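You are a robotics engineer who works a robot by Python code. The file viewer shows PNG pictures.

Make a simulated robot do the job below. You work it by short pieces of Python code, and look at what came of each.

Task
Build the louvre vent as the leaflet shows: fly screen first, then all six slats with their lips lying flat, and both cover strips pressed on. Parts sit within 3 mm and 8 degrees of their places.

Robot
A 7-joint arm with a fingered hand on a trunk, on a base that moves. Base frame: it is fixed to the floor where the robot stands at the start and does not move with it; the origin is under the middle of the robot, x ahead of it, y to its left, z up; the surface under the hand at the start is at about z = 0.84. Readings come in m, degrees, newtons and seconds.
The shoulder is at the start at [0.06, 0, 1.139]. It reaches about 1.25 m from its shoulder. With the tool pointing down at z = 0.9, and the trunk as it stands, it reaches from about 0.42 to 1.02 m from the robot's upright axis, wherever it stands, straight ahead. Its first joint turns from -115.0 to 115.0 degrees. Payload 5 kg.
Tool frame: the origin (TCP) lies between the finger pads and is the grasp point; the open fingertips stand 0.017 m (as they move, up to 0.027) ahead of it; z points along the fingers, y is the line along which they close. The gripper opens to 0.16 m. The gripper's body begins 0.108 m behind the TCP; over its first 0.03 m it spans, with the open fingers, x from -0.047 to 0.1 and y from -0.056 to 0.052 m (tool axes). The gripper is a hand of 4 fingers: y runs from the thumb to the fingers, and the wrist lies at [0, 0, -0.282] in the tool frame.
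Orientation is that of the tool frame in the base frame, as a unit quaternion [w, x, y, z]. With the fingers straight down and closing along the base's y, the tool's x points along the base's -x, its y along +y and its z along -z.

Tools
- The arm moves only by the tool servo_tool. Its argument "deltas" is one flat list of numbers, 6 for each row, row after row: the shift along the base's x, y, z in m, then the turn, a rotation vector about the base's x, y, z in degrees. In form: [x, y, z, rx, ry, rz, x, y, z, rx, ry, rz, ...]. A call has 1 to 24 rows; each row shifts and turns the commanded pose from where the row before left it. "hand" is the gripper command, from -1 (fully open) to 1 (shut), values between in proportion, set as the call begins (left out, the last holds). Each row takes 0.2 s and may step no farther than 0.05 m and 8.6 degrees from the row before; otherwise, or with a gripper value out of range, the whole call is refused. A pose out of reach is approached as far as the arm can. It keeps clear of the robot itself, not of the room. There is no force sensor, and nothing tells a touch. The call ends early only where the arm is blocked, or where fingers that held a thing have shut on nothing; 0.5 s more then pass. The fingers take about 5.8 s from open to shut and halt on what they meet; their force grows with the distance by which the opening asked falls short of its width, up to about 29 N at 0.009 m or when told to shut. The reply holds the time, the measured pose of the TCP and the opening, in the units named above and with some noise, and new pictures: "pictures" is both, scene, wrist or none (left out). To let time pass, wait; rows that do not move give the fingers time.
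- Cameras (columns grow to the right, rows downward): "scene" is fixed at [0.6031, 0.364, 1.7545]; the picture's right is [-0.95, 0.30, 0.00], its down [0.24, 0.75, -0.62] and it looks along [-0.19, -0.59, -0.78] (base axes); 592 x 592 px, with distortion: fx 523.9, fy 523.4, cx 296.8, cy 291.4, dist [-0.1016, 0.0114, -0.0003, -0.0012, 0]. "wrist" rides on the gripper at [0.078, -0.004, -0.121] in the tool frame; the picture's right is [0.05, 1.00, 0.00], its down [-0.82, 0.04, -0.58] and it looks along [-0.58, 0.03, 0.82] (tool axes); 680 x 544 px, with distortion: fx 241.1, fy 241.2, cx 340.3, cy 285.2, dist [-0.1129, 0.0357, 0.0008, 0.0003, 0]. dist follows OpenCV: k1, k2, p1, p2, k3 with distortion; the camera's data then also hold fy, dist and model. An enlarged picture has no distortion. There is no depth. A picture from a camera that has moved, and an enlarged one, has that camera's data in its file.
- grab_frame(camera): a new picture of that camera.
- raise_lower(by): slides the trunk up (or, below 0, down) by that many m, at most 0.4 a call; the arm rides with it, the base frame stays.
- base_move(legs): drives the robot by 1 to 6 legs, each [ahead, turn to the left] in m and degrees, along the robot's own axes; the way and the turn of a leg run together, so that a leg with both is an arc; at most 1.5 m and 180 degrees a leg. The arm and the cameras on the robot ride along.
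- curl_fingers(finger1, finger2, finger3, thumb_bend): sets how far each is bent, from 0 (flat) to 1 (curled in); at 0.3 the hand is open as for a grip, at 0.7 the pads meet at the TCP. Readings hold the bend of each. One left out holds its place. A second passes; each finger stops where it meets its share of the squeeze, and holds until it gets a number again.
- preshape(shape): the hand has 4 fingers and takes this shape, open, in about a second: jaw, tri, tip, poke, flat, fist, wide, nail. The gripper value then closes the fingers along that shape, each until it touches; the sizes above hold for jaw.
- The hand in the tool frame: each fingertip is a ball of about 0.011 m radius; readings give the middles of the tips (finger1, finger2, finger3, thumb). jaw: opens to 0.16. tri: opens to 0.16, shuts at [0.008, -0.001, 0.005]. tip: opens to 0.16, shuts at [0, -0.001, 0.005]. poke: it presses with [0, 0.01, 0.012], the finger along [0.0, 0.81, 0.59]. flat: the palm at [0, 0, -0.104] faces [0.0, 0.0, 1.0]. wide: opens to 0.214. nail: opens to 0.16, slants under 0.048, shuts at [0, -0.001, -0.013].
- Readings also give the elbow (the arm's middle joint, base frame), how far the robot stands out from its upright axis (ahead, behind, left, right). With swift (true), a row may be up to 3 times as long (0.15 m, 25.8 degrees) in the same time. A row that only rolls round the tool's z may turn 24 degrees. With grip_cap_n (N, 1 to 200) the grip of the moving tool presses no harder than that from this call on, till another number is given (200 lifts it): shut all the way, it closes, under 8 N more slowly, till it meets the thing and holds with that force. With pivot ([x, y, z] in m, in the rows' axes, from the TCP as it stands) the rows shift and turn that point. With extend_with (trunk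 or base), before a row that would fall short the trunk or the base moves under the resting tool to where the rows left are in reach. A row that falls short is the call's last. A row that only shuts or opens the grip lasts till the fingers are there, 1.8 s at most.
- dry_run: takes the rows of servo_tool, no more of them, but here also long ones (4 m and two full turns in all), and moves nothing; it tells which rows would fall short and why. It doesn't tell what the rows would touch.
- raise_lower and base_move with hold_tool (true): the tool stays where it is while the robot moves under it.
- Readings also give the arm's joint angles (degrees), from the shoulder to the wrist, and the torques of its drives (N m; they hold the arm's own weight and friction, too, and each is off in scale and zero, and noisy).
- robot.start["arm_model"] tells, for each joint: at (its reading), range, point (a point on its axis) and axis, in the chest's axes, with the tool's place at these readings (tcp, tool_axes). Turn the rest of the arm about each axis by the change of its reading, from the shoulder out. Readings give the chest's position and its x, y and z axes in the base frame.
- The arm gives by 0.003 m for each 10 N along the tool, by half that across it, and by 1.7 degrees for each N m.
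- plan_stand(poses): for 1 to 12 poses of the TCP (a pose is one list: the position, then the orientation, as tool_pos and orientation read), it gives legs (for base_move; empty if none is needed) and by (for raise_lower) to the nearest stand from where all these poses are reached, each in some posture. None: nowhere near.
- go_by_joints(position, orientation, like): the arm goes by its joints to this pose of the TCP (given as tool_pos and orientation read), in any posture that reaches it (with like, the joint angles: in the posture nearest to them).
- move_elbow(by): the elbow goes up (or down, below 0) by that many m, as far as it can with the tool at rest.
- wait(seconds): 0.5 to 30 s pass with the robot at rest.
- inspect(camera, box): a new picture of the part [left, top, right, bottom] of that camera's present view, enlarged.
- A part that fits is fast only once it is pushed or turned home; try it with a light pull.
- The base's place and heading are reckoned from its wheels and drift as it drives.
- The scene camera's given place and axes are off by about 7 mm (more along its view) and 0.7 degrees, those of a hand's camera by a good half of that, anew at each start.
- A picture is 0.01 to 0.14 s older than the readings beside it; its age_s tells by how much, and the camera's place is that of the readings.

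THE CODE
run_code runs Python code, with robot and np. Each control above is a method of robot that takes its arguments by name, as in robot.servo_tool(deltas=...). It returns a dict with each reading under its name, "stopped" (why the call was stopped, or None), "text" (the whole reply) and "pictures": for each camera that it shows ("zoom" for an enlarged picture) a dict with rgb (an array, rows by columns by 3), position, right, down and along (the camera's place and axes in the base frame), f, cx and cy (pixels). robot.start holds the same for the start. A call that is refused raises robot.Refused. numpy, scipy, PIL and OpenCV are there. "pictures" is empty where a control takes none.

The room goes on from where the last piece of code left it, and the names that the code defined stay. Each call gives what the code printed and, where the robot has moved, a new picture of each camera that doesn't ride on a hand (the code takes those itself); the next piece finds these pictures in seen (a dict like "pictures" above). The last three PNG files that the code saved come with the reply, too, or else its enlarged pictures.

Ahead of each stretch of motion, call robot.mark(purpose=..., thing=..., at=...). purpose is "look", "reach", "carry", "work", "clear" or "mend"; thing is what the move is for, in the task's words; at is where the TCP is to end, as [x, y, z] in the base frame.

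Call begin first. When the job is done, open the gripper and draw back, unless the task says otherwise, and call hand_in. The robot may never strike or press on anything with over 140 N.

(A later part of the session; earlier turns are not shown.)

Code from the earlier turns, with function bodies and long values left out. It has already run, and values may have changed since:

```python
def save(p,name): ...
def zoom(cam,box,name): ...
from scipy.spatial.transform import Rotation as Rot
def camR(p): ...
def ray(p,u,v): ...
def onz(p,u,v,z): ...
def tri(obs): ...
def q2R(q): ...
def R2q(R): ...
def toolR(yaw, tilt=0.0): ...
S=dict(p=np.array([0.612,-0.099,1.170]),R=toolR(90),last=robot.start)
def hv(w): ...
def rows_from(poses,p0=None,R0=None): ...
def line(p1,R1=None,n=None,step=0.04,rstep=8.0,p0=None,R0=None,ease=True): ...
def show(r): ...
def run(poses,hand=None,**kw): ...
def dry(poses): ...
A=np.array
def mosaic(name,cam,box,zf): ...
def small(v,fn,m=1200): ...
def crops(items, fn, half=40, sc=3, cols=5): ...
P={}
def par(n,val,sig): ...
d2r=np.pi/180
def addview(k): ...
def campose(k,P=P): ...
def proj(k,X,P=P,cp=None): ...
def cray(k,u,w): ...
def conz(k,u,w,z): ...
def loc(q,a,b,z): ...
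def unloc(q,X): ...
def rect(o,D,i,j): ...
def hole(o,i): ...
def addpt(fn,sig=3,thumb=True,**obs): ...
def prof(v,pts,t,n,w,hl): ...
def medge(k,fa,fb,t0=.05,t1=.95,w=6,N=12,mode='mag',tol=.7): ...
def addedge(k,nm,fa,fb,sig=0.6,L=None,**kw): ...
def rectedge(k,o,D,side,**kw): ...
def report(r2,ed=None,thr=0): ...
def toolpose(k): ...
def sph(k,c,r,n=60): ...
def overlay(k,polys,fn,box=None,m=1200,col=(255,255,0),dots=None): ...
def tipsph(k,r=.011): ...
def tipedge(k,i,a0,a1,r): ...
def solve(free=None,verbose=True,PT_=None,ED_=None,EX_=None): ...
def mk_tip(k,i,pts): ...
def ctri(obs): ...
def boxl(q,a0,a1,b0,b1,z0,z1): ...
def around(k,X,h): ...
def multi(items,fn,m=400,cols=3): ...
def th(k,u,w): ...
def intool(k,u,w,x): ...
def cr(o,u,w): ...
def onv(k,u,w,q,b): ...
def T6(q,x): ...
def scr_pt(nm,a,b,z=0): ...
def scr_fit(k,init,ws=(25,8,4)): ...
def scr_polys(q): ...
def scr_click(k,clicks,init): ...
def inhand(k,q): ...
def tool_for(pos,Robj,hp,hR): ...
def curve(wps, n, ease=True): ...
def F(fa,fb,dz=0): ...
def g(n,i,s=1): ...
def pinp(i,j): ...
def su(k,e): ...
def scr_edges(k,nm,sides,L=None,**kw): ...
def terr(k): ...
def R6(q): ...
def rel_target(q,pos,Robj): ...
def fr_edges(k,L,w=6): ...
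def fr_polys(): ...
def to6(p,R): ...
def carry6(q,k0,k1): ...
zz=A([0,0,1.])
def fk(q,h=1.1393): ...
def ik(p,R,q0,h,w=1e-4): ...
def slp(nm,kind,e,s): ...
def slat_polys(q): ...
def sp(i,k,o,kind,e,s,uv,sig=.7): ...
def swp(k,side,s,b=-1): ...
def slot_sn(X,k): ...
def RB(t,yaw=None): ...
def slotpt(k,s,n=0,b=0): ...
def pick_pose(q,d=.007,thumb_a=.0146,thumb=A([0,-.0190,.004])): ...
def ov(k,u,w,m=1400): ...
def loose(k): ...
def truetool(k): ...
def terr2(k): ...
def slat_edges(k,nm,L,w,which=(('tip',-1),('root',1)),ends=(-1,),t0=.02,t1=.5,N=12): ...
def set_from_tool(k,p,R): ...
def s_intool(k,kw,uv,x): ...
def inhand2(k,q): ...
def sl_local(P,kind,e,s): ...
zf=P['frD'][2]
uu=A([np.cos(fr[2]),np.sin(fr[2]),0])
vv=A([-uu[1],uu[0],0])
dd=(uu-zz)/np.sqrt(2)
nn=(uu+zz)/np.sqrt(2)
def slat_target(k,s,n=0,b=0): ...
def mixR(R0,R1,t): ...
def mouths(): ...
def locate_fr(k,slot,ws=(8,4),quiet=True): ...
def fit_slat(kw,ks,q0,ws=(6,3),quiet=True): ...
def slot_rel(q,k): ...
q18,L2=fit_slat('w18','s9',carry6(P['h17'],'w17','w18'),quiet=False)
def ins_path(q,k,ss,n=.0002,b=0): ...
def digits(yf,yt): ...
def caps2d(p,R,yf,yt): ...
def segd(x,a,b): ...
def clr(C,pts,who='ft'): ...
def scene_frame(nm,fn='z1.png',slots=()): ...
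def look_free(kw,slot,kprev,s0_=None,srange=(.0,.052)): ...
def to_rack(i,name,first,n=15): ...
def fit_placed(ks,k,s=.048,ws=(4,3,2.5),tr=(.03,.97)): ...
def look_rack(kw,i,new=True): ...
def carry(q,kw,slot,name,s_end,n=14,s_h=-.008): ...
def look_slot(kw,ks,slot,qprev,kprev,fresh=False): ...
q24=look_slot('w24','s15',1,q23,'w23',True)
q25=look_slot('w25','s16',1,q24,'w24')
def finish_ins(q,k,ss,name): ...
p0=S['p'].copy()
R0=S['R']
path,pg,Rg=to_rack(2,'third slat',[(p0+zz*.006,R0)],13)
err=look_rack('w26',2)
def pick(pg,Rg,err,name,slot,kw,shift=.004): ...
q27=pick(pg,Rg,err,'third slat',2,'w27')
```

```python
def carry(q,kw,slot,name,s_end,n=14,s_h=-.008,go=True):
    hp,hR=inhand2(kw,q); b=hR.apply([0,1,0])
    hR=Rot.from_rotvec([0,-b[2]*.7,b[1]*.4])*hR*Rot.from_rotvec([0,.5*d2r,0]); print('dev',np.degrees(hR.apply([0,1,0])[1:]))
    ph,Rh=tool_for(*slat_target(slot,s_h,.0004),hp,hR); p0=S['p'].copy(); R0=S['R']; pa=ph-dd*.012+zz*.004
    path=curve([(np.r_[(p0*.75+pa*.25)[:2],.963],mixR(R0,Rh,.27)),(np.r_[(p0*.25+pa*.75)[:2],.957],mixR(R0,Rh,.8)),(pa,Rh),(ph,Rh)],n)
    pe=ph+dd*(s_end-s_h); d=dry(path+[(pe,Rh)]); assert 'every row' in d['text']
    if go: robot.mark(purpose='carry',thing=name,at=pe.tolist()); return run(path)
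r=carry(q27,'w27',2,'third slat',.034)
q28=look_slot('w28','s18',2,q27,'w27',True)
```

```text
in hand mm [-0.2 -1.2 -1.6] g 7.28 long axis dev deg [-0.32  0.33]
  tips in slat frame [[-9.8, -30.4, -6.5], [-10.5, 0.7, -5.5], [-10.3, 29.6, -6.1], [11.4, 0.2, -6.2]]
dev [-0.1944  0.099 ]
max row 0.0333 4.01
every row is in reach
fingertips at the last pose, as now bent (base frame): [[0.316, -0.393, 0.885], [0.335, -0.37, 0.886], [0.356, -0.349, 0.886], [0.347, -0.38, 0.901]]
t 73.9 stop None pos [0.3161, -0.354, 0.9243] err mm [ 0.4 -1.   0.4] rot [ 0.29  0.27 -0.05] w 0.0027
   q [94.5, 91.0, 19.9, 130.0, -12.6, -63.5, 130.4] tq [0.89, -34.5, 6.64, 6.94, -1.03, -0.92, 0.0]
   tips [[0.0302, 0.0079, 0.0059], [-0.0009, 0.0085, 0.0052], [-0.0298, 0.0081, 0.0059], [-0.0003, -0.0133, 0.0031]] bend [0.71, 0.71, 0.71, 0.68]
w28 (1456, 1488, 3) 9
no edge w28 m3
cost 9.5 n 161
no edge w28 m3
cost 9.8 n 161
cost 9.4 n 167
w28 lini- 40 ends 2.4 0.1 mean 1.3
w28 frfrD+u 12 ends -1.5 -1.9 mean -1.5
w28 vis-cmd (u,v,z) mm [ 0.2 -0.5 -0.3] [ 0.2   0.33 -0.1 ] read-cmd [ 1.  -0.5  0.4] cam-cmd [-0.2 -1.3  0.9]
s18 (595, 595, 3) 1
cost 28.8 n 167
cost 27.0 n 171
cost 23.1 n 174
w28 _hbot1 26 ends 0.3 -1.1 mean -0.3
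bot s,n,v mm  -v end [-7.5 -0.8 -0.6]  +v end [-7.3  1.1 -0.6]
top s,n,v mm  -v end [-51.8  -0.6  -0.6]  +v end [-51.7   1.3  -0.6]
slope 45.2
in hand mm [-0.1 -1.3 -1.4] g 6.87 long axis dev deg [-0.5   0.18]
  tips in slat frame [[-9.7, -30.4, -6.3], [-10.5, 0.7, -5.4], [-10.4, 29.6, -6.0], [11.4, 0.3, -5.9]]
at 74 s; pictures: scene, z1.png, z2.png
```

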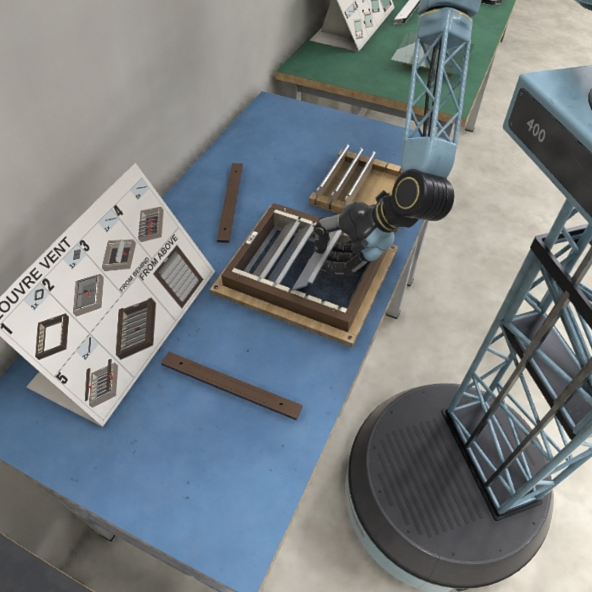

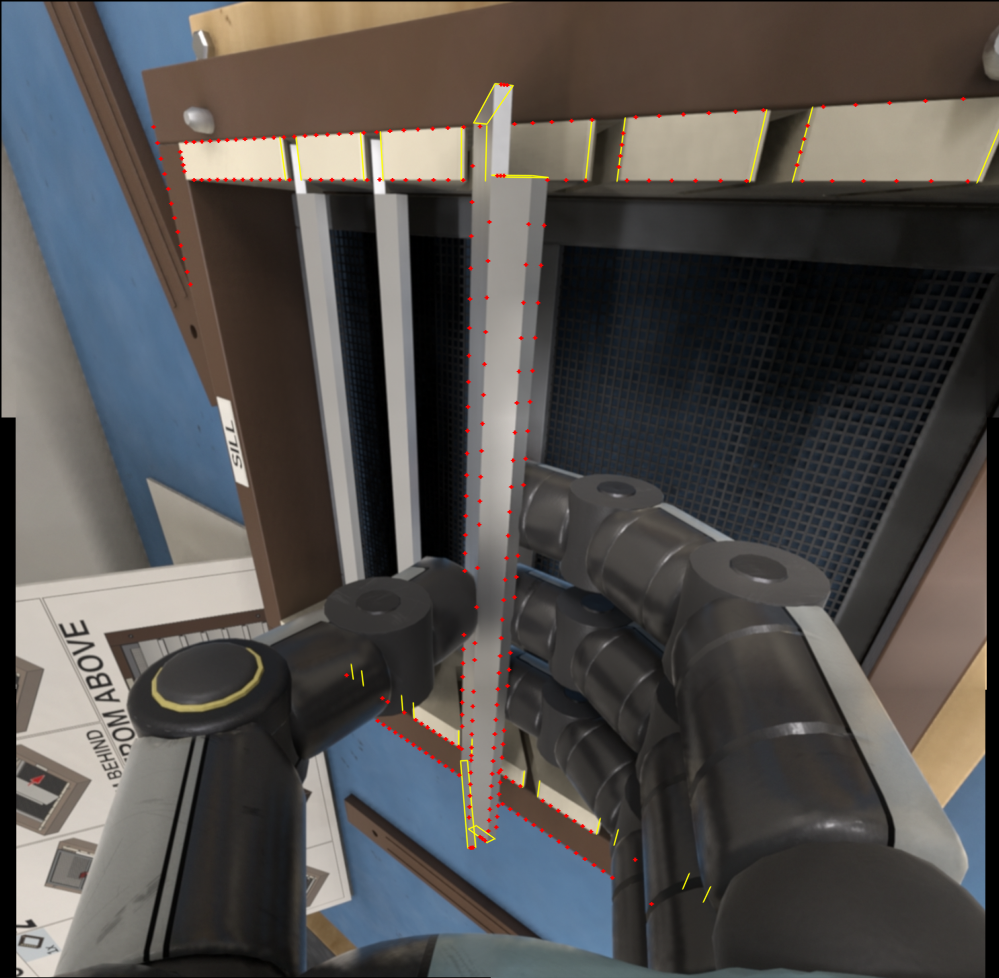

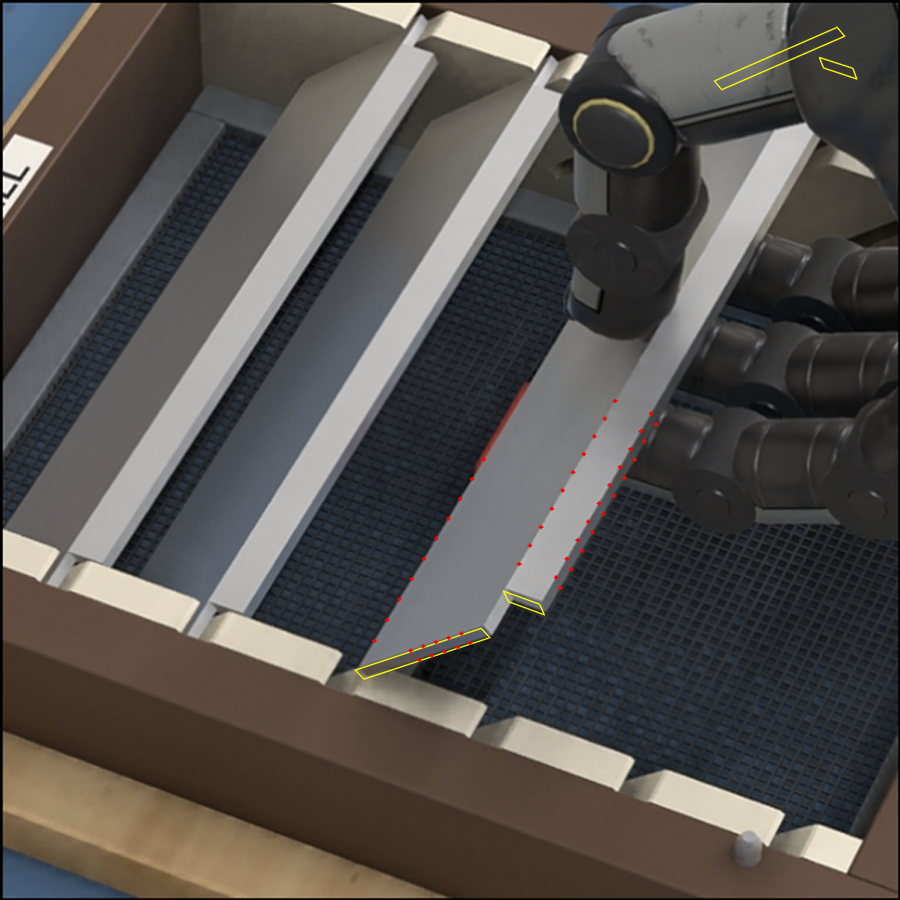

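```python
def entered(q,k,smin=.008):
    o=slot_rel(q,k); return all(o['bot',e][0]>smin and abs(o['bot',e][1])<.0012 for e in (-1,1))
r=run(ins_path(q28,2,[-.007,-.003,.002,.007,.011],n=.0001))
q29=look_slot('w29','s19',2,q28,'w28')
if entered(q29,2):
    finish_ins(q29,2,[.016,.023,.029,.032],'third slat')
    scene_frame('s20','z3.png'); fit_placed('s20',2,tr=(.55,.95))
```

```text
t 75.2 stop None pos [0.3255, -0.3623, 0.911] err mm [-0.3 -1.3  0.3] rot [ 0.15 -0.13 -0.02] w 0.0029
   q [93.9, 92.1, 20.2, 127.6, -13.0, -62.6, 130.3] tq [0.64, -35.04, 7.1, 6.82, -1.02, -1.02, -0.03]
   tips [[0.0302, 0.0079, 0.0059], [-0.0009, 0.0085, 0.0052], [-0.0298, 0.0081, 0.0059], [-0.0003, -0.0133, 0.0031]] bend [0.71, 0.71, 0.71, 0.68]
w29 (1456, 1488, 3) 9
cost 9.8 n 166
cost 10.8 n 170
cost 10.6 n 170
w29 lini- 39 ends 2.7 0.4 mean 1.6
w29 lin+ 28 ends -1.3 -0.6 mean -0.8
w29 frfrD+u 12 ends -1.5 -0.7 mean -1.5
w29 vis-cmd (u,v,z) mm [ 0.  -0.9  0.4] [ 0.29 -0.01  0.01] read-cmd [ 0.6 -1.1  0.3] cam-cmd [-0.7 -0.6  0.5]
s19 (595, 595, 3) 1
cost 11.1 n 173
cost 9.7 n 175
cost 8.8 n 176
bot s,n,v mm  -v end [10.2 -0.2 -0.4]  +v end [10.2  0.1 -0.4]
top s,n,v mm  -v end [-34.1   0.4  -0.4]  +v end [-34.1   0.7  -0.4]
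slope 45.8
in hand mm [-0.2 -1.4 -1.6] g 5.75 long axis dev deg [-0.6   0.31]
  tips in slat frame [[-9.7, -30.4, -6.7], [-10.5, 0.7, -5.8], [-10.5, 29.6, -6.3], [11.4, 0.3, -5.9]]
bot s,n,v mm  -v end [10.2 -0.2 -0.4]  +v end [10.2  0.1 -0.4]
top s,n,v mm  -v end [-34.1   0.4  -0.4]  +v end [-34.1   0.7  -0.4]
slope 45.8
t 76.5 stop None pos [0.3379, -0.3715, 0.8956] err mm [ 0.7 -0.9  0.9] rot [ 0.05  0.08 -0.17] w 0.0029
   q [93.3, 93.7, 20.6, 124.7, -13.1, -61.9, 130.3] tq [0.18, -35.33, 7.53, 6.77, -0.94, -1.08, -0.05]
   tips [[0.0302, 0.0079, 0.0059], [-0.0009, 0.0085, 0.0052], [-0.0298, 0.0081, 0.0059], [-0.0003, -0.0133, 0.0031]] bend [0.71, 0.71, 0.71, 0.68]
t 78.5 stop None pos [0.3351, -0.3684, 0.8929] err mm [-0.5  0.8  0.3] rot [ 0.05  0.08 -0.17] w 0.0169
   q [93.4, 94.1, 20.4, 124.6, -13.4, -62.2, 130.3] tq [1.15, -33.5, 6.78, 6.03, -0.87, -0.94, 0.03]
   tips [[0.0302, 0.0186, 0.0067], [-0.0001, 0.0192, 0.0062], [-0.0298, 0.0193, 0.0067], [-0.0006, -0.0205, 0.0039]] bend [0.66, 0.66, 0.66, 0.66]
s20 (758, 1089, 3) 4
cost 1.3 n 63
cost 1.3 n 64
cost 1.3 n 64
slat 2 s ends [46.9 47.5] n -0.5 res [0.1, 0.3, 0.2]
at 79 s; pictures: scene, z1.png, z2.png, z3.png
```

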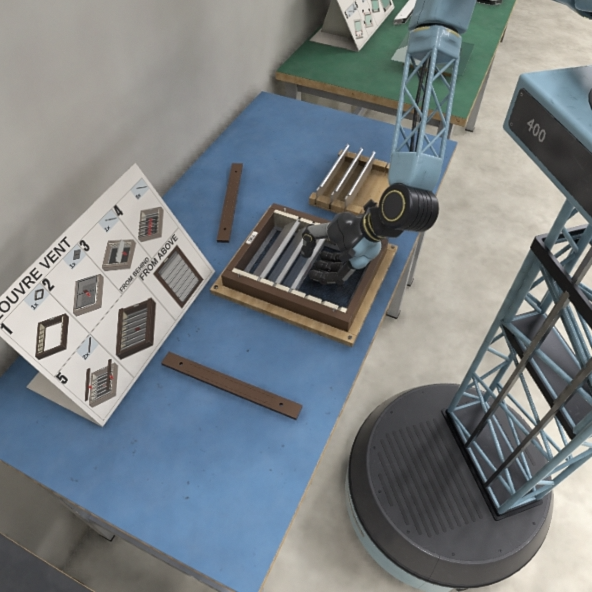

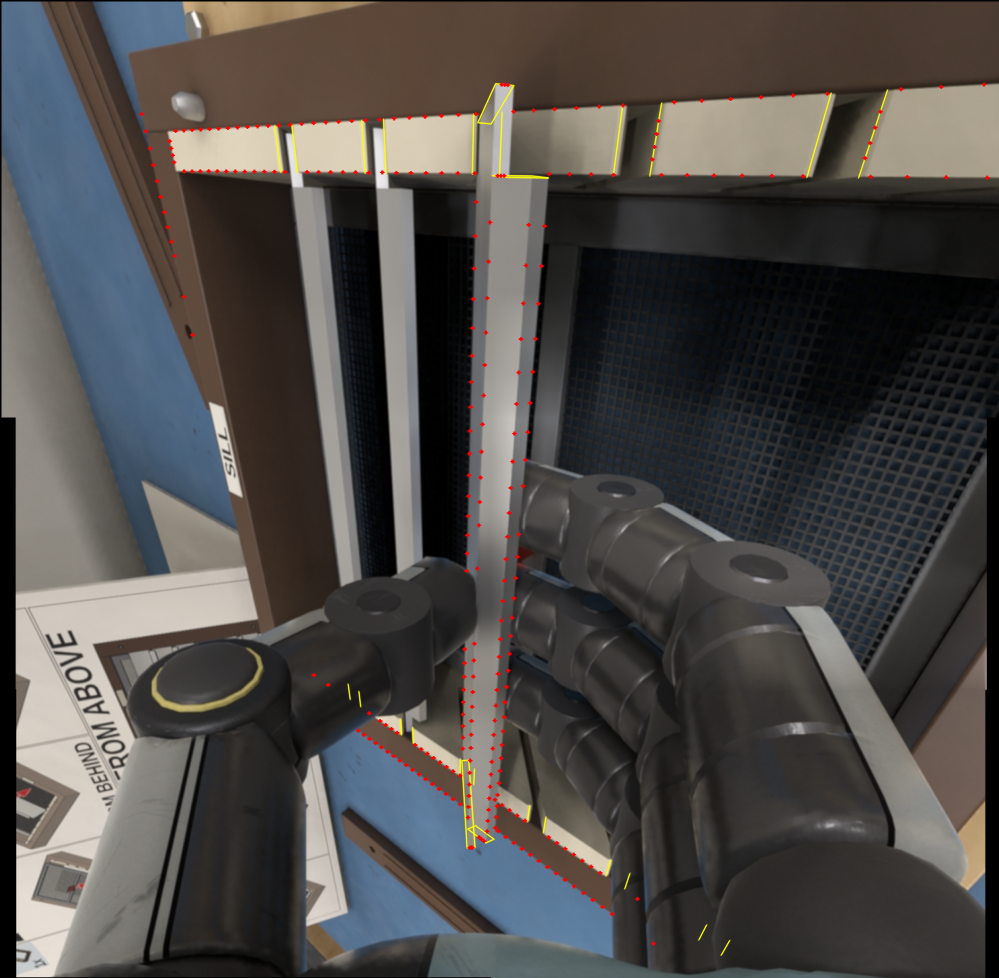

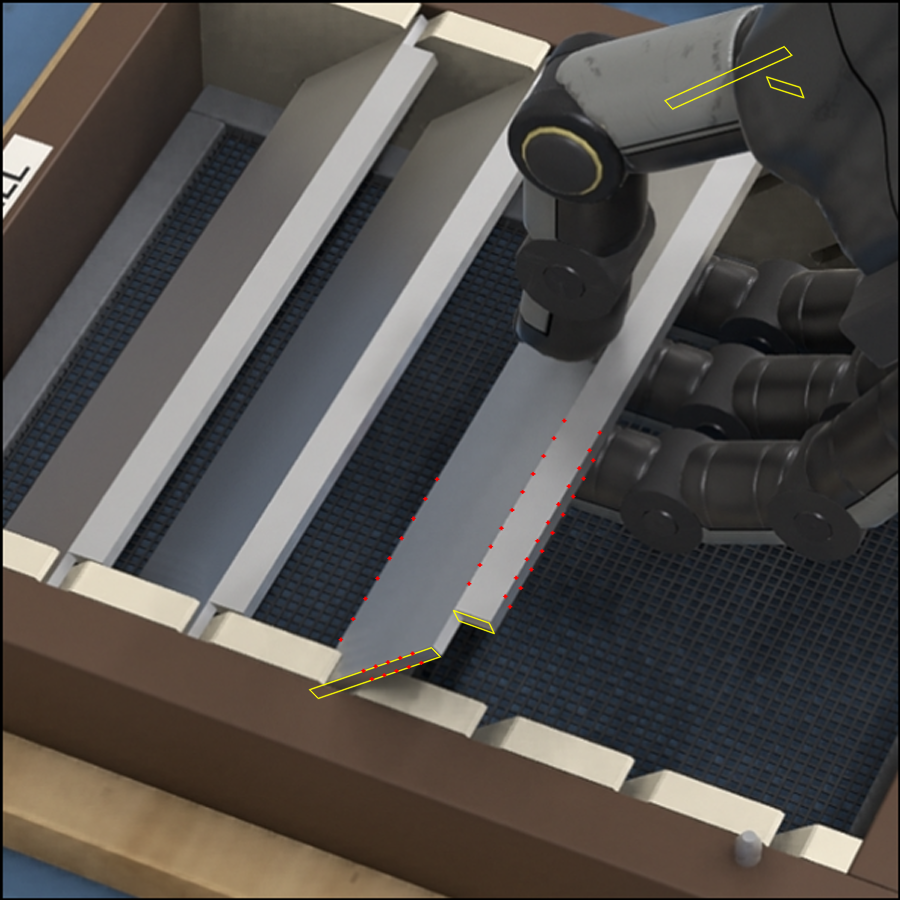

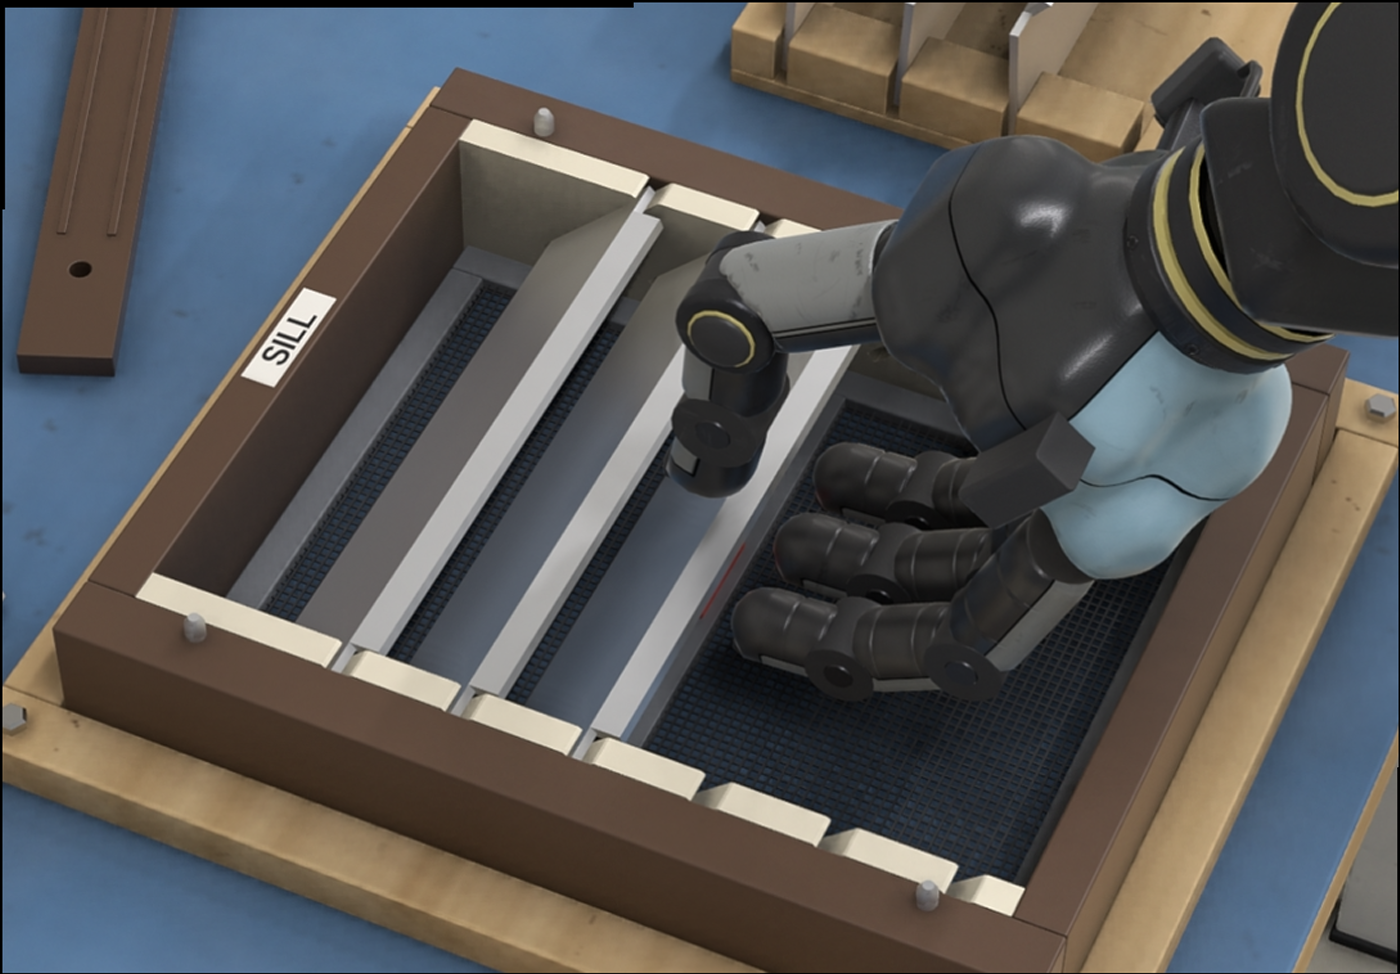

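```python
def slotpt(k,s,n=0,b=0):
    t=45*d2r; return loc(P['fr'],.0676-k*.03692+s*np.cos(t)+n*np.sin(t),b,P['frD'][2]-s*np.sin(t)+n*np.cos(t))
p0=S['p'].copy(); R0=S['R']
path,pg,Rg=to_rack(3,'fourth slat',[(p0+zz*.006,R0)],13)
robot.mark(purpose='reach',thing='fourth slat',at=pg.tolist())
r=run(path,hand=hv(.0135))
err=look_rack('w30',3); import shutil; shutil.copy('z1.png','z2.png')
if np.abs(err).max()<.0035 and not r['stopped']: q31=pick(pg,Rg,err,'fourth slat',3,'w31')
```

```text
max row 0.0336 4.45
t 81.7 stop None pos [0.1279, -0.6169, 0.9189] err mm [ 0.4 -3.4  2.1] rot [0.14 0.21 0.06] w 0.0137
   q [77.3, 75.0, -6.2, 92.6, 10.7, 16.5, 131.5] tq [0.0, -47.08, -3.11, -5.19, 0.03, 0.15, 0.04]
   tips [[0.0306, 0.0181, 0.0064], [0.0002, 0.019, 0.0064], [-0.0298, 0.0174, 0.0058], [0.0002, -0.0184, 0.0048]] bend [0.67, 0.67, 0.67, 0.67]
w30 (1466, 1483, 3) 9
cost 2.8 n 79
cost 2.7 n 79
cost 5.4 n 90
w30 r4tip-1 11 ends -1.3 0.5 mean -0.6
w30 vis-cmd (u,v,z) mm [ 2.3 -2.   0.9] [0.02 0.2  0.24] read-cmd [ 2.6 -2.3  2.1] cam-cmd [ 0.1 -2.   0.9]
t 83.0 stop None pos [0.123, -0.6083, 0.8905] err mm [-0.2  0.1  1.7] rot [-0.38 -0.03  0.33] w 0.0142
   q [77.9, 77.7, -5.9, 91.4, 11.3, 14.7, 130.7] tq [0.77, -45.45, -1.55, -5.95, 0.04, -0.26, 0.06]
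   tips [[0.0306, 0.0181, 0.0064], [0.0002, 0.019, 0.0064], [-0.0298, 0.0174, 0.0058], [0.0009, -0.0178, 0.0044]] bend [0.67, 0.67, 0.67, 0.67]
t 84.1 stop None pos [0.1249, -0.6095, 0.8906] err mm [-1.3  1.5  3. ] rot [-0.59 -0.38  0.32] w 0.0062
   q [78.0, 77.8, -5.7, 91.2, 11.4, 14.5, 130.6] tq [-0.6, -43.63, -1.46, -5.74, 0.16, 0.0, 0.02]
   tips [[0.0302, 0.0089, 0.0055], [0.0004, 0.0095, 0.0046], [-0.0304, 0.0096, 0.005], [-0.0001, -0.0158, 0.0031]] bend [0.71, 0.71, 0.71, 0.68]
t 85.7 stop None pos [0.1242, -0.6106, 0.949] err mm [-0.5 -0.9  1.4] rot [-0.06  0.11  0.22] w 0.0042
   q [77.0, 71.4, -6.9, 96.3, 12.2, 16.4, 129.8] tq [0.31, -46.43, -3.04, -6.1, 0.0, 0.24, 0.11]
   tips [[0.0292, 0.0075, 0.005], [-0.0006, 0.008, 0.0042], [-0.0296, 0.0081, 0.005], [0.0, -0.0144, 0.0025]] bend [0.71, 0.71, 0.71, 0.68]
w31 (1362, 776, 3) 3
cost 1.6 n 107
cost 1.6 n 118
cost 1.6 n 120
cost 1.7 n 125
in hand mm [ 0.2 -1.6 -1.5] g 6.39 long axis dev deg [-0.33  0.12]
  tips in slat frame [[-9.6, -29.0, -5.6], [-10.2, 0.8, -4.6], [-10.5, 29.8, -5.3], [12.3, 0.3, -5.4]]
at 86 s; pictures: scene, z2.png, z1.png
```

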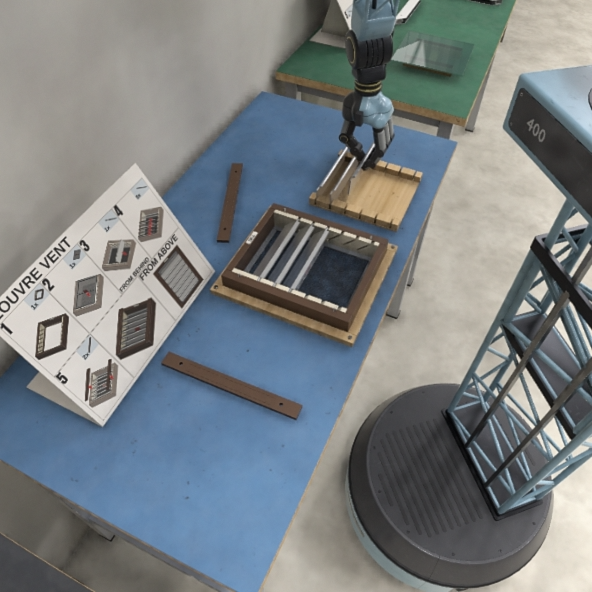

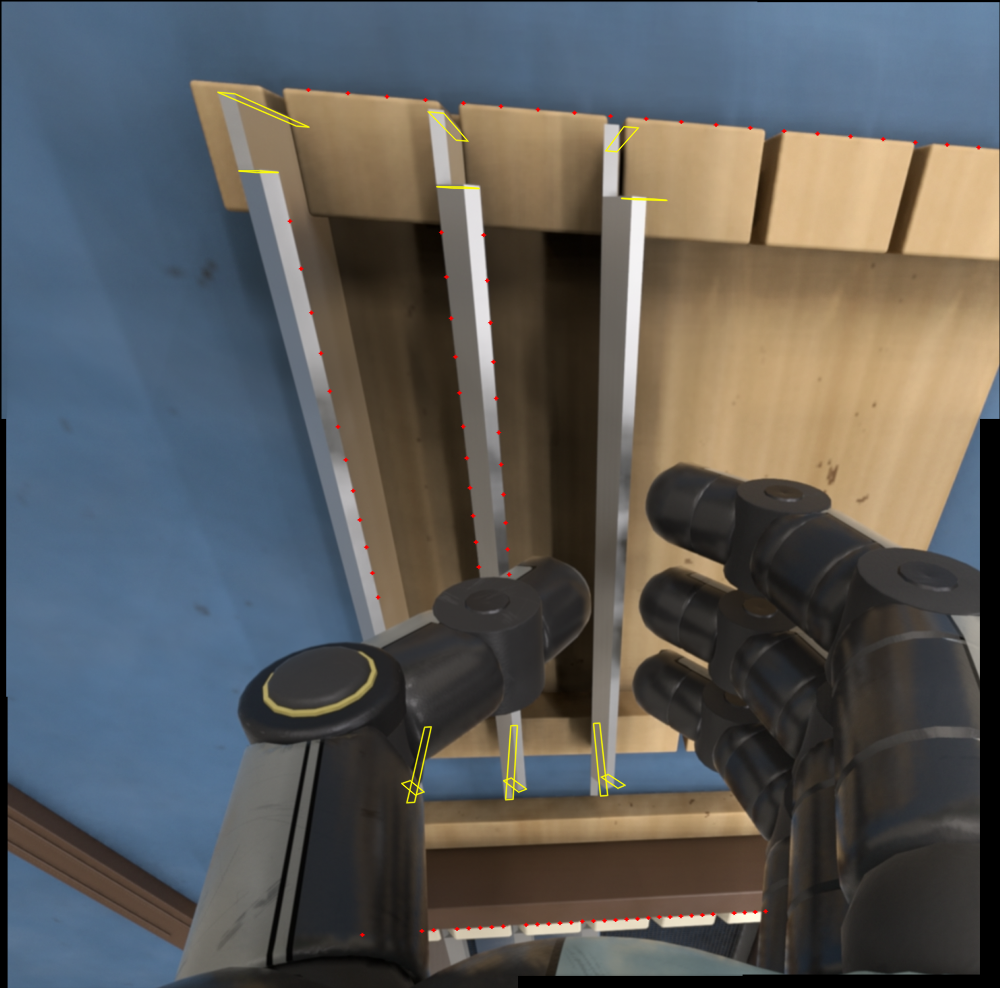

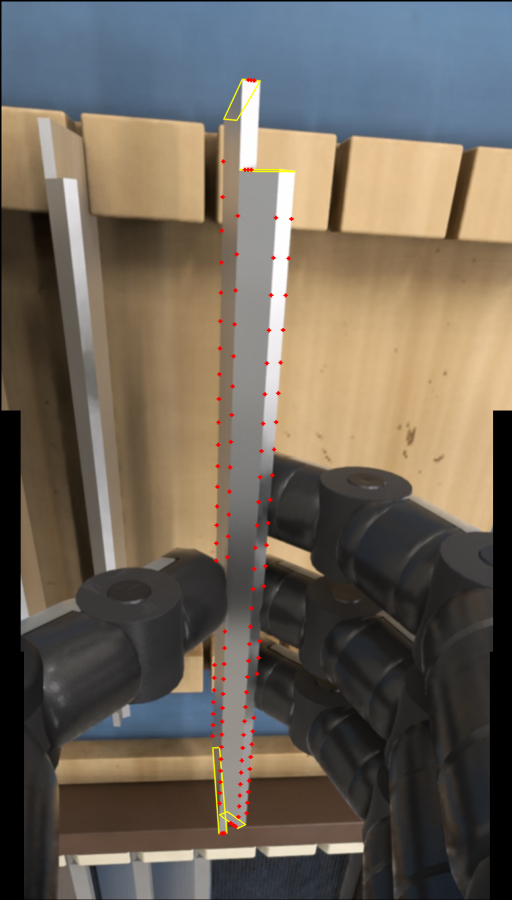

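```python
def carry(q,kw,slot,name,s_end,n=14,s_h=-.008,go=True):
    hp,hR=inhand2(kw,q); b=hR.apply([0,1,0])
    hR=Rot.from_rotvec([0,-b[2]*.7,.25*d2r])*hR*Rot.from_rotvec([0,.5*d2r,0]); print('dev',np.degrees(hR.apply([0,1,0])[1:]))
    ph,Rh=tool_for(*slat_target(slot,s_h,.0004),hp,hR); p0=S['p'].copy(); R0=S['R']; pa=ph-dd*.010+zz*.004
    path=curve([(np.r_[(p0*.75+pa*.25)[:2],.963],mixR(R0,Rh,.27)),(np.r_[(p0*.25+pa*.75)[:2],.957],mixR(R0,Rh,.8)),(pa,Rh),(ph,Rh)],n)
    pe=ph+dd*(s_end-s_h); d=dry(path+[(pe,Rh)]); assert 'every row' in d['text']
    low=[min(T6(to6(p+R.apply(hp),R*hR),sl_local(P,'bot',e,-1))[2] for e in (1,-1))-zf for p,R in path]; print('low edge over frame mm',np.round(A(low)*1e3))
    if go: robot.mark(purpose='carry',thing=name,at=pe.tolist()); return run(path)
r=carry(q31,'w31',3,'fourth slat',.026)
q32=look_slot('w32','s21',3,q31,'w31',True)
```

```text
in hand mm [ 0.2 -1.6 -1.5] g 6.39 long axis dev deg [-0.33  0.12]
  tips in slat frame [[-9.6, -29.0, -5.6], [-10.2, 0.8, -4.6], [-10.5, 29.8, -5.3], [12.3, 0.3, -5.4]]
dev [-0.5818  0.0356]
max row 0.0349 4.08
every row is in reach
fingertips at the last pose, as now bent (base frame): [[0.283, -0.364, 0.892], [0.303, -0.342, 0.892], [0.323, -0.319, 0.892], [0.314, -0.352, 0.908]]
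low edge over frame mm [18. 24. 30. 33. 33. 34. 34. 34. 34. 33. 29. 22. 13.  5.]
t 88.8 stop None pos [0.2865, -0.3254, 0.9233] err mm [-1.3  2.5 -0.4] rot [ 0.26 -0.04 -0.31] w 0.0042
   q [95.9, 92.9, 16.1, 132.6, -17.7, -68.4, 131.1] tq [1.28, -32.97, 5.48, 8.04, -0.97, -0.97, 0.05]
   tips [[0.0292, 0.0075, 0.005], [-0.0006, 0.008, 0.0042], [-0.0296, 0.0081, 0.005], [0.0, -0.0144, 0.0025]] bend [0.71, 0.71, 0.71, 0.68]
w32 (1456, 1488, 3) 9
cost 7.7 n 154
cost 7.9 n 156
cost 7.0 n 159
w32 lini- 41 ends 1.9 0.2 mean 1.1
w32 vis-cmd (u,v,z) mm [-2.4  0.4 -0.2] [ 0.37  0.23 -0.17] read-cmd [-2.7  1.  -0.4] cam-cmd [-4.5  0.3  0.9]
s21 (596, 596, 3) 1
cost 18.3 n 171
cost 18.1 n 173
cost 17.5 n 176
w32 _htip-1 28 ends 0.4 -1.1 mean -0.5
w32 _htip1 30 ends 0.6 -1.2 mean -0.6
w32 _hroot1 25 ends 1.4 -0.5 mean 0.2
bot s,n,v mm  -v end [-8.5 -2.1  0.5]  +v end [-9.6 -1.   0.5]
top s,n,v mm  -v end [-52.8  -1.9   0.3]  +v end [-53.9  -0.8   0.3]
slope 45.3
in hand mm [ 0.3 -1.6 -1.1] g 5.87 long axis dev deg [-0.47 -0.11]
  tips in slat frame [[-9.4, -29.0, -5.1], [-10.1, 0.8, -4.3], [-10.5, 29.8, -5.1], [12.3, 0.4, -4.9]]
at 89 s; pictures: scene, z1.png, z2.png
```

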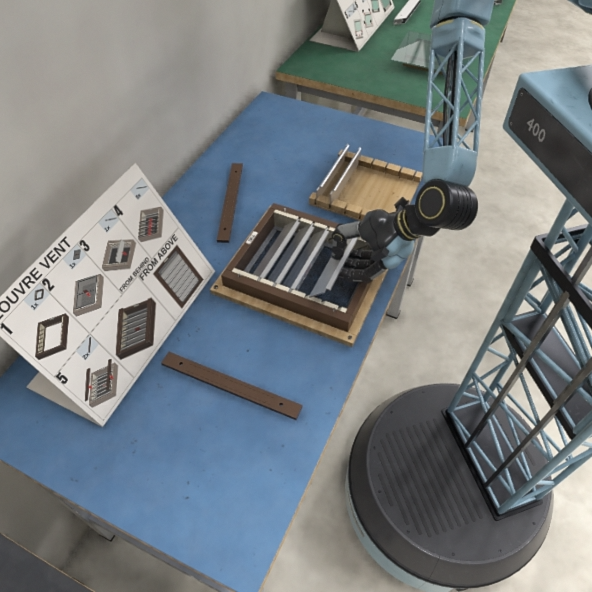

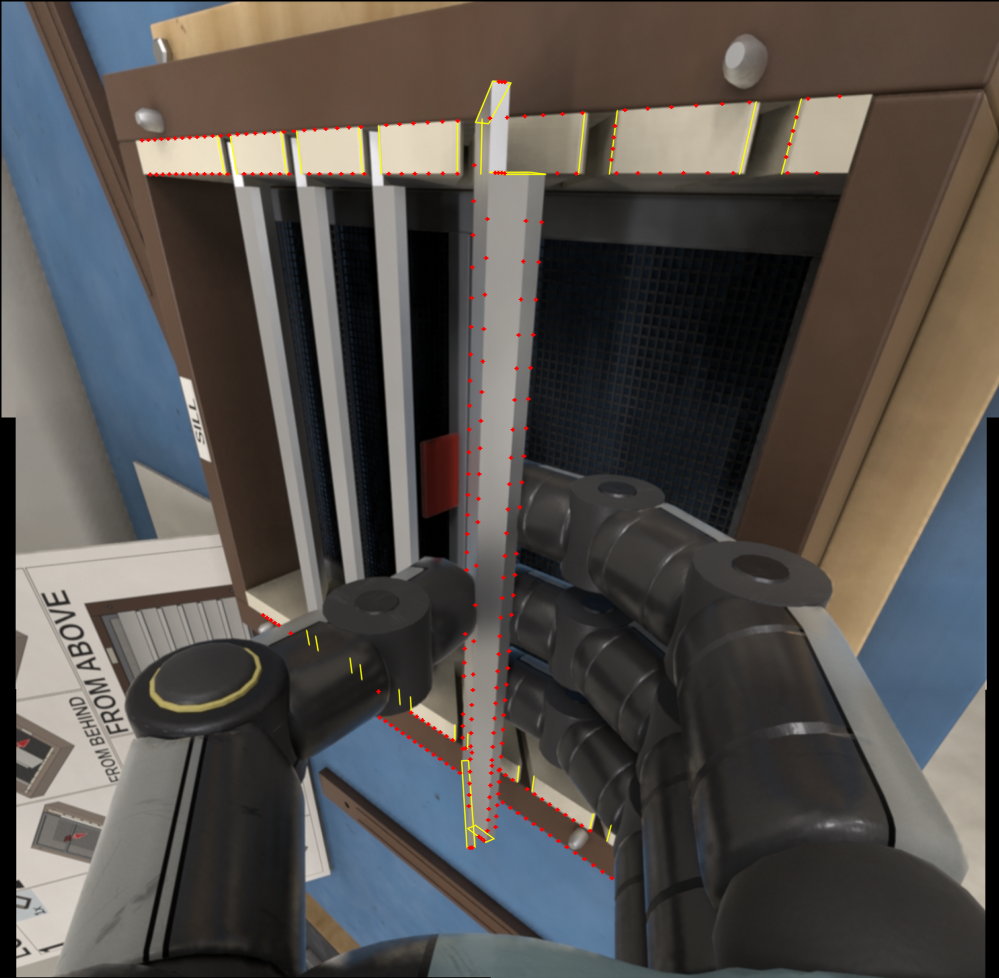

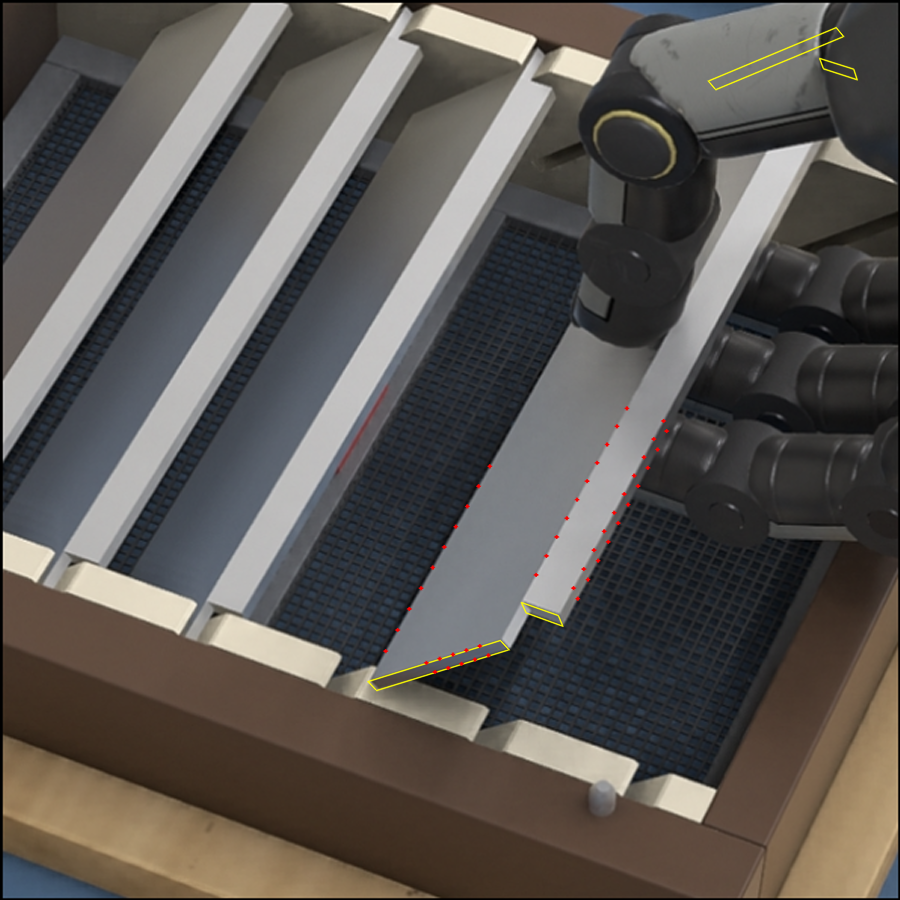

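```python
r=run(ins_path(q32,3,[-.008,-.004,.001,.006,.010],n=-.0006))
q33=look_slot('w33','s22',3,q32,'w32',True)
```

```text
t 90.3 stop None pos [0.298, -0.3379, 0.9109] err mm [-0.2 -0.5  0.1] rot [ 0.3  -0.04 -0.28] w 0.0042
   q [95.0, 93.7, 17.0, 130.1, -16.7, -67.2, 131.0] tq [1.1, -33.75, 5.74, 7.57, -1.08, -1.06, 0.03]
   tips [[0.0292, 0.0075, 0.005], [-0.0006, 0.008, 0.0042], [-0.0296, 0.0081, 0.005], [0.0, -0.0144, 0.0025]] bend [0.71, 0.71, 0.71, 0.68]
w33 (1456, 1488, 3) 9
cost 8.1 n 164
cost 8.5 n 164
cost 8.1 n 165
w33 lini- 41 ends 2.4 0.1 mean 1.3
w33 vis-cmd (u,v,z) mm [-0.9 -0.3  0.2] [ 0.37  0.24 -0.17] read-cmd [ 0.2 -0.5  0.1] cam-cmd [-2.2 -0.2  0.9]
s22 (596, 596, 3) 1
cost 7.5 n 170
cost 8.5 n 176
cost 8.1 n 179
bot s,n,v mm  -v end [10.4 -0.  -0.7]  +v end [10.6  0.3 -0.7]
top s,n,v mm  -v end [-33.9   0.5  -0.6]  +v end [-33.7   0.9  -0.6]
slope 45.7
in hand mm [ 0.3 -1.6 -1.3] g 5.21 long axis dev deg [-0.57 -0.06]
  tips in slat frame [[-9.4, -29.0, -5.4], [-10.1, 0.8, -4.6], [-10.5, 29.8, -5.4], [12.4, 0.4, -4.9]]
at 90 s; pictures: scene, z1.png, z2.png
```

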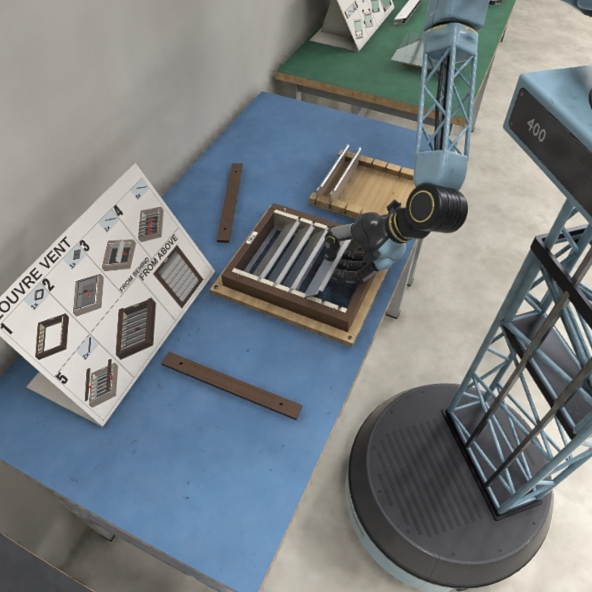

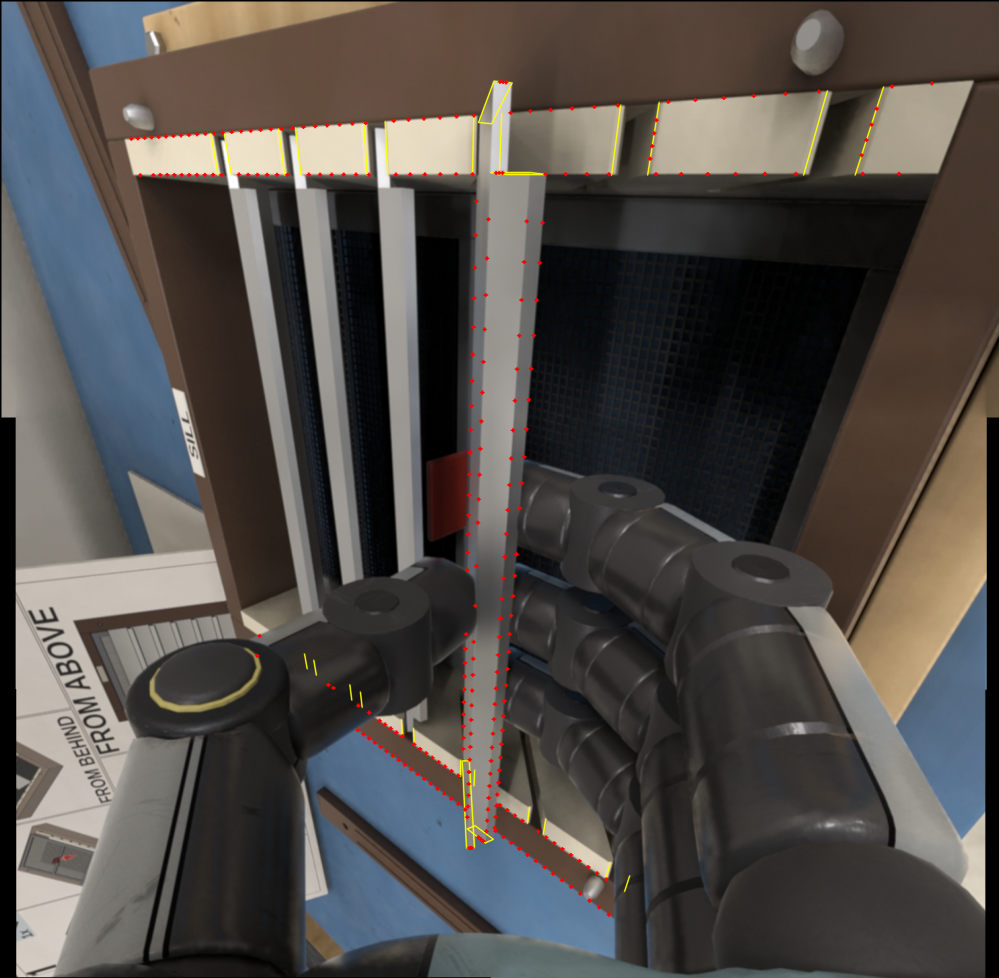

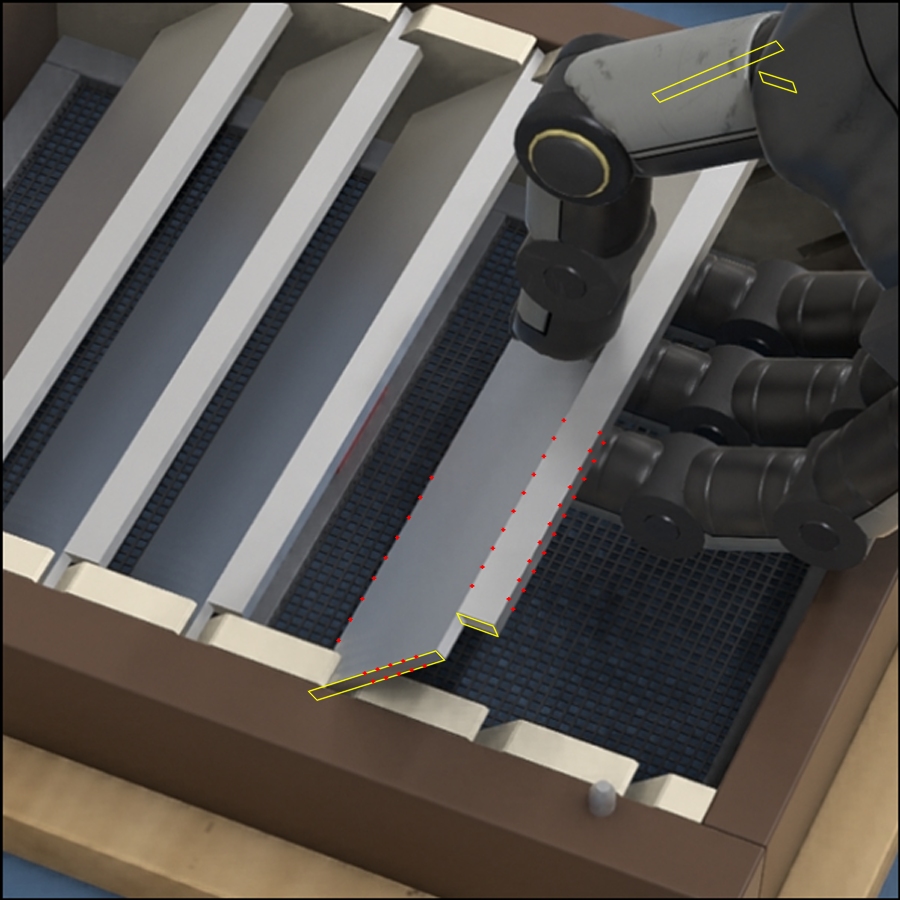

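```python
r=run(ins_path(q33,3,[.015,.020,.023],n=-.0003,b=-.0003))
robot.mark(purpose='clear',thing='fourth slat',at=(S['p']-dd*.015).tolist())
def curl(**kw):
    r=robot.curl_fingers(**kw); S['last']=r; show(r); return r
r=curl(finger1=.70,finger2=.70,finger3=.70,thumb_bend=.60)
q34=look_slot('w34','s23',3,q33,'w33',True)
```

```text
t 91.3 stop None pos [0.3034, -0.3435, 0.9019] err mm [-1.1 -0.9  0.6] rot [0.04 0.12 0.03] w 0.0042
   q [94.7, 94.6, 17.1, 128.4, -17.3, -66.9, 131.0] tq [1.48, -34.27, 5.65, 7.27, -1.14, -1.03, 0.1]
   tips [[0.0292, 0.0075, 0.005], [-0.0006, 0.008, 0.0042], [-0.0297, 0.0064, 0.005], [0.0, -0.0144, 0.0025]] bend [0.71, 0.71, 0.71, 0.68]
t 92.6 stop None pos [0.3031, -0.3432, 0.9021] err mm [-1.4 -0.6  0.8] rot [0.3  0.16 0.15] w 0.0333
   q [94.7, 94.6, 17.1, 128.4, -17.4, -66.8, 131.0] tq [0.99, -33.93, 6.25, 7.34, -0.92, -1.21, -0.03]
   tips [[0.0295, 0.0084, 0.006], [0.0001, 0.0107, 0.008], [-0.0305, 0.0106, 0.0067], [0.0003, -0.0287, 0.0028]] bend [0.71, 0.7, 0.7, 0.6]
w34 (1456, 1488, 3) 9
cost 8.7 n 177
cost 8.7 n 176
cost 8.6 n 175
w34 lini- 44 ends 2.8 0.3 mean 1.5
w34 vis-cmd (u,v,z) mm [-1.7 -0.6  0.6] [0.16 0.25 0.21] read-cmd [-0.7 -1.4  0.8] cam-cmd [-2.7 -0.6  1. ]
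s23 (596, 596, 3) 1
no edge w34 _hroot1
no edge w34 tend-1
no edge w34 lend-1
no edge w34 tend1
no edge s23 root1
cost 167.3 n 74
no edge w34 _hroot1
no edge w34 tend-1
no edge w34 lend-1
no edge w34 tend1
cost 60.8 n 79
no edge w34 _hroot1
no edge w34 tend-1
no edge w34 lend-1
no edge w34 tend1
no edge s23 bot1
cost 43.8 n 79
w34 _htip-1 6 ends 1.3 -0.4 mean 0.4
w34 _htip1 20 ends -2.2 2.6 mean 0.3
s23 tip1 6 ends -1.2 1.6 mean 0.1
bot s,n,v mm  -v end [35.9 -1.7  1.7]  +v end [16.1 -0.5  0.7]
top s,n,v mm  -v end [-8.2 -1.9 -2.5]  +v end [-28.   -0.7  -3.4]
slope 44.6
in hand mm [ 2.6 -1.1  2.8] g 5.68 long axis dev deg [-0.83 -5.29]
  tips in slat frame [[-9.1, -27.3, 0.2], [-12.3, 1.8, -4.2], [-12.8, 32.4, -5.7], [27.4, 2.6, -2.9]]
at 93 s; pictures: scene, z1.png, z2.png
```

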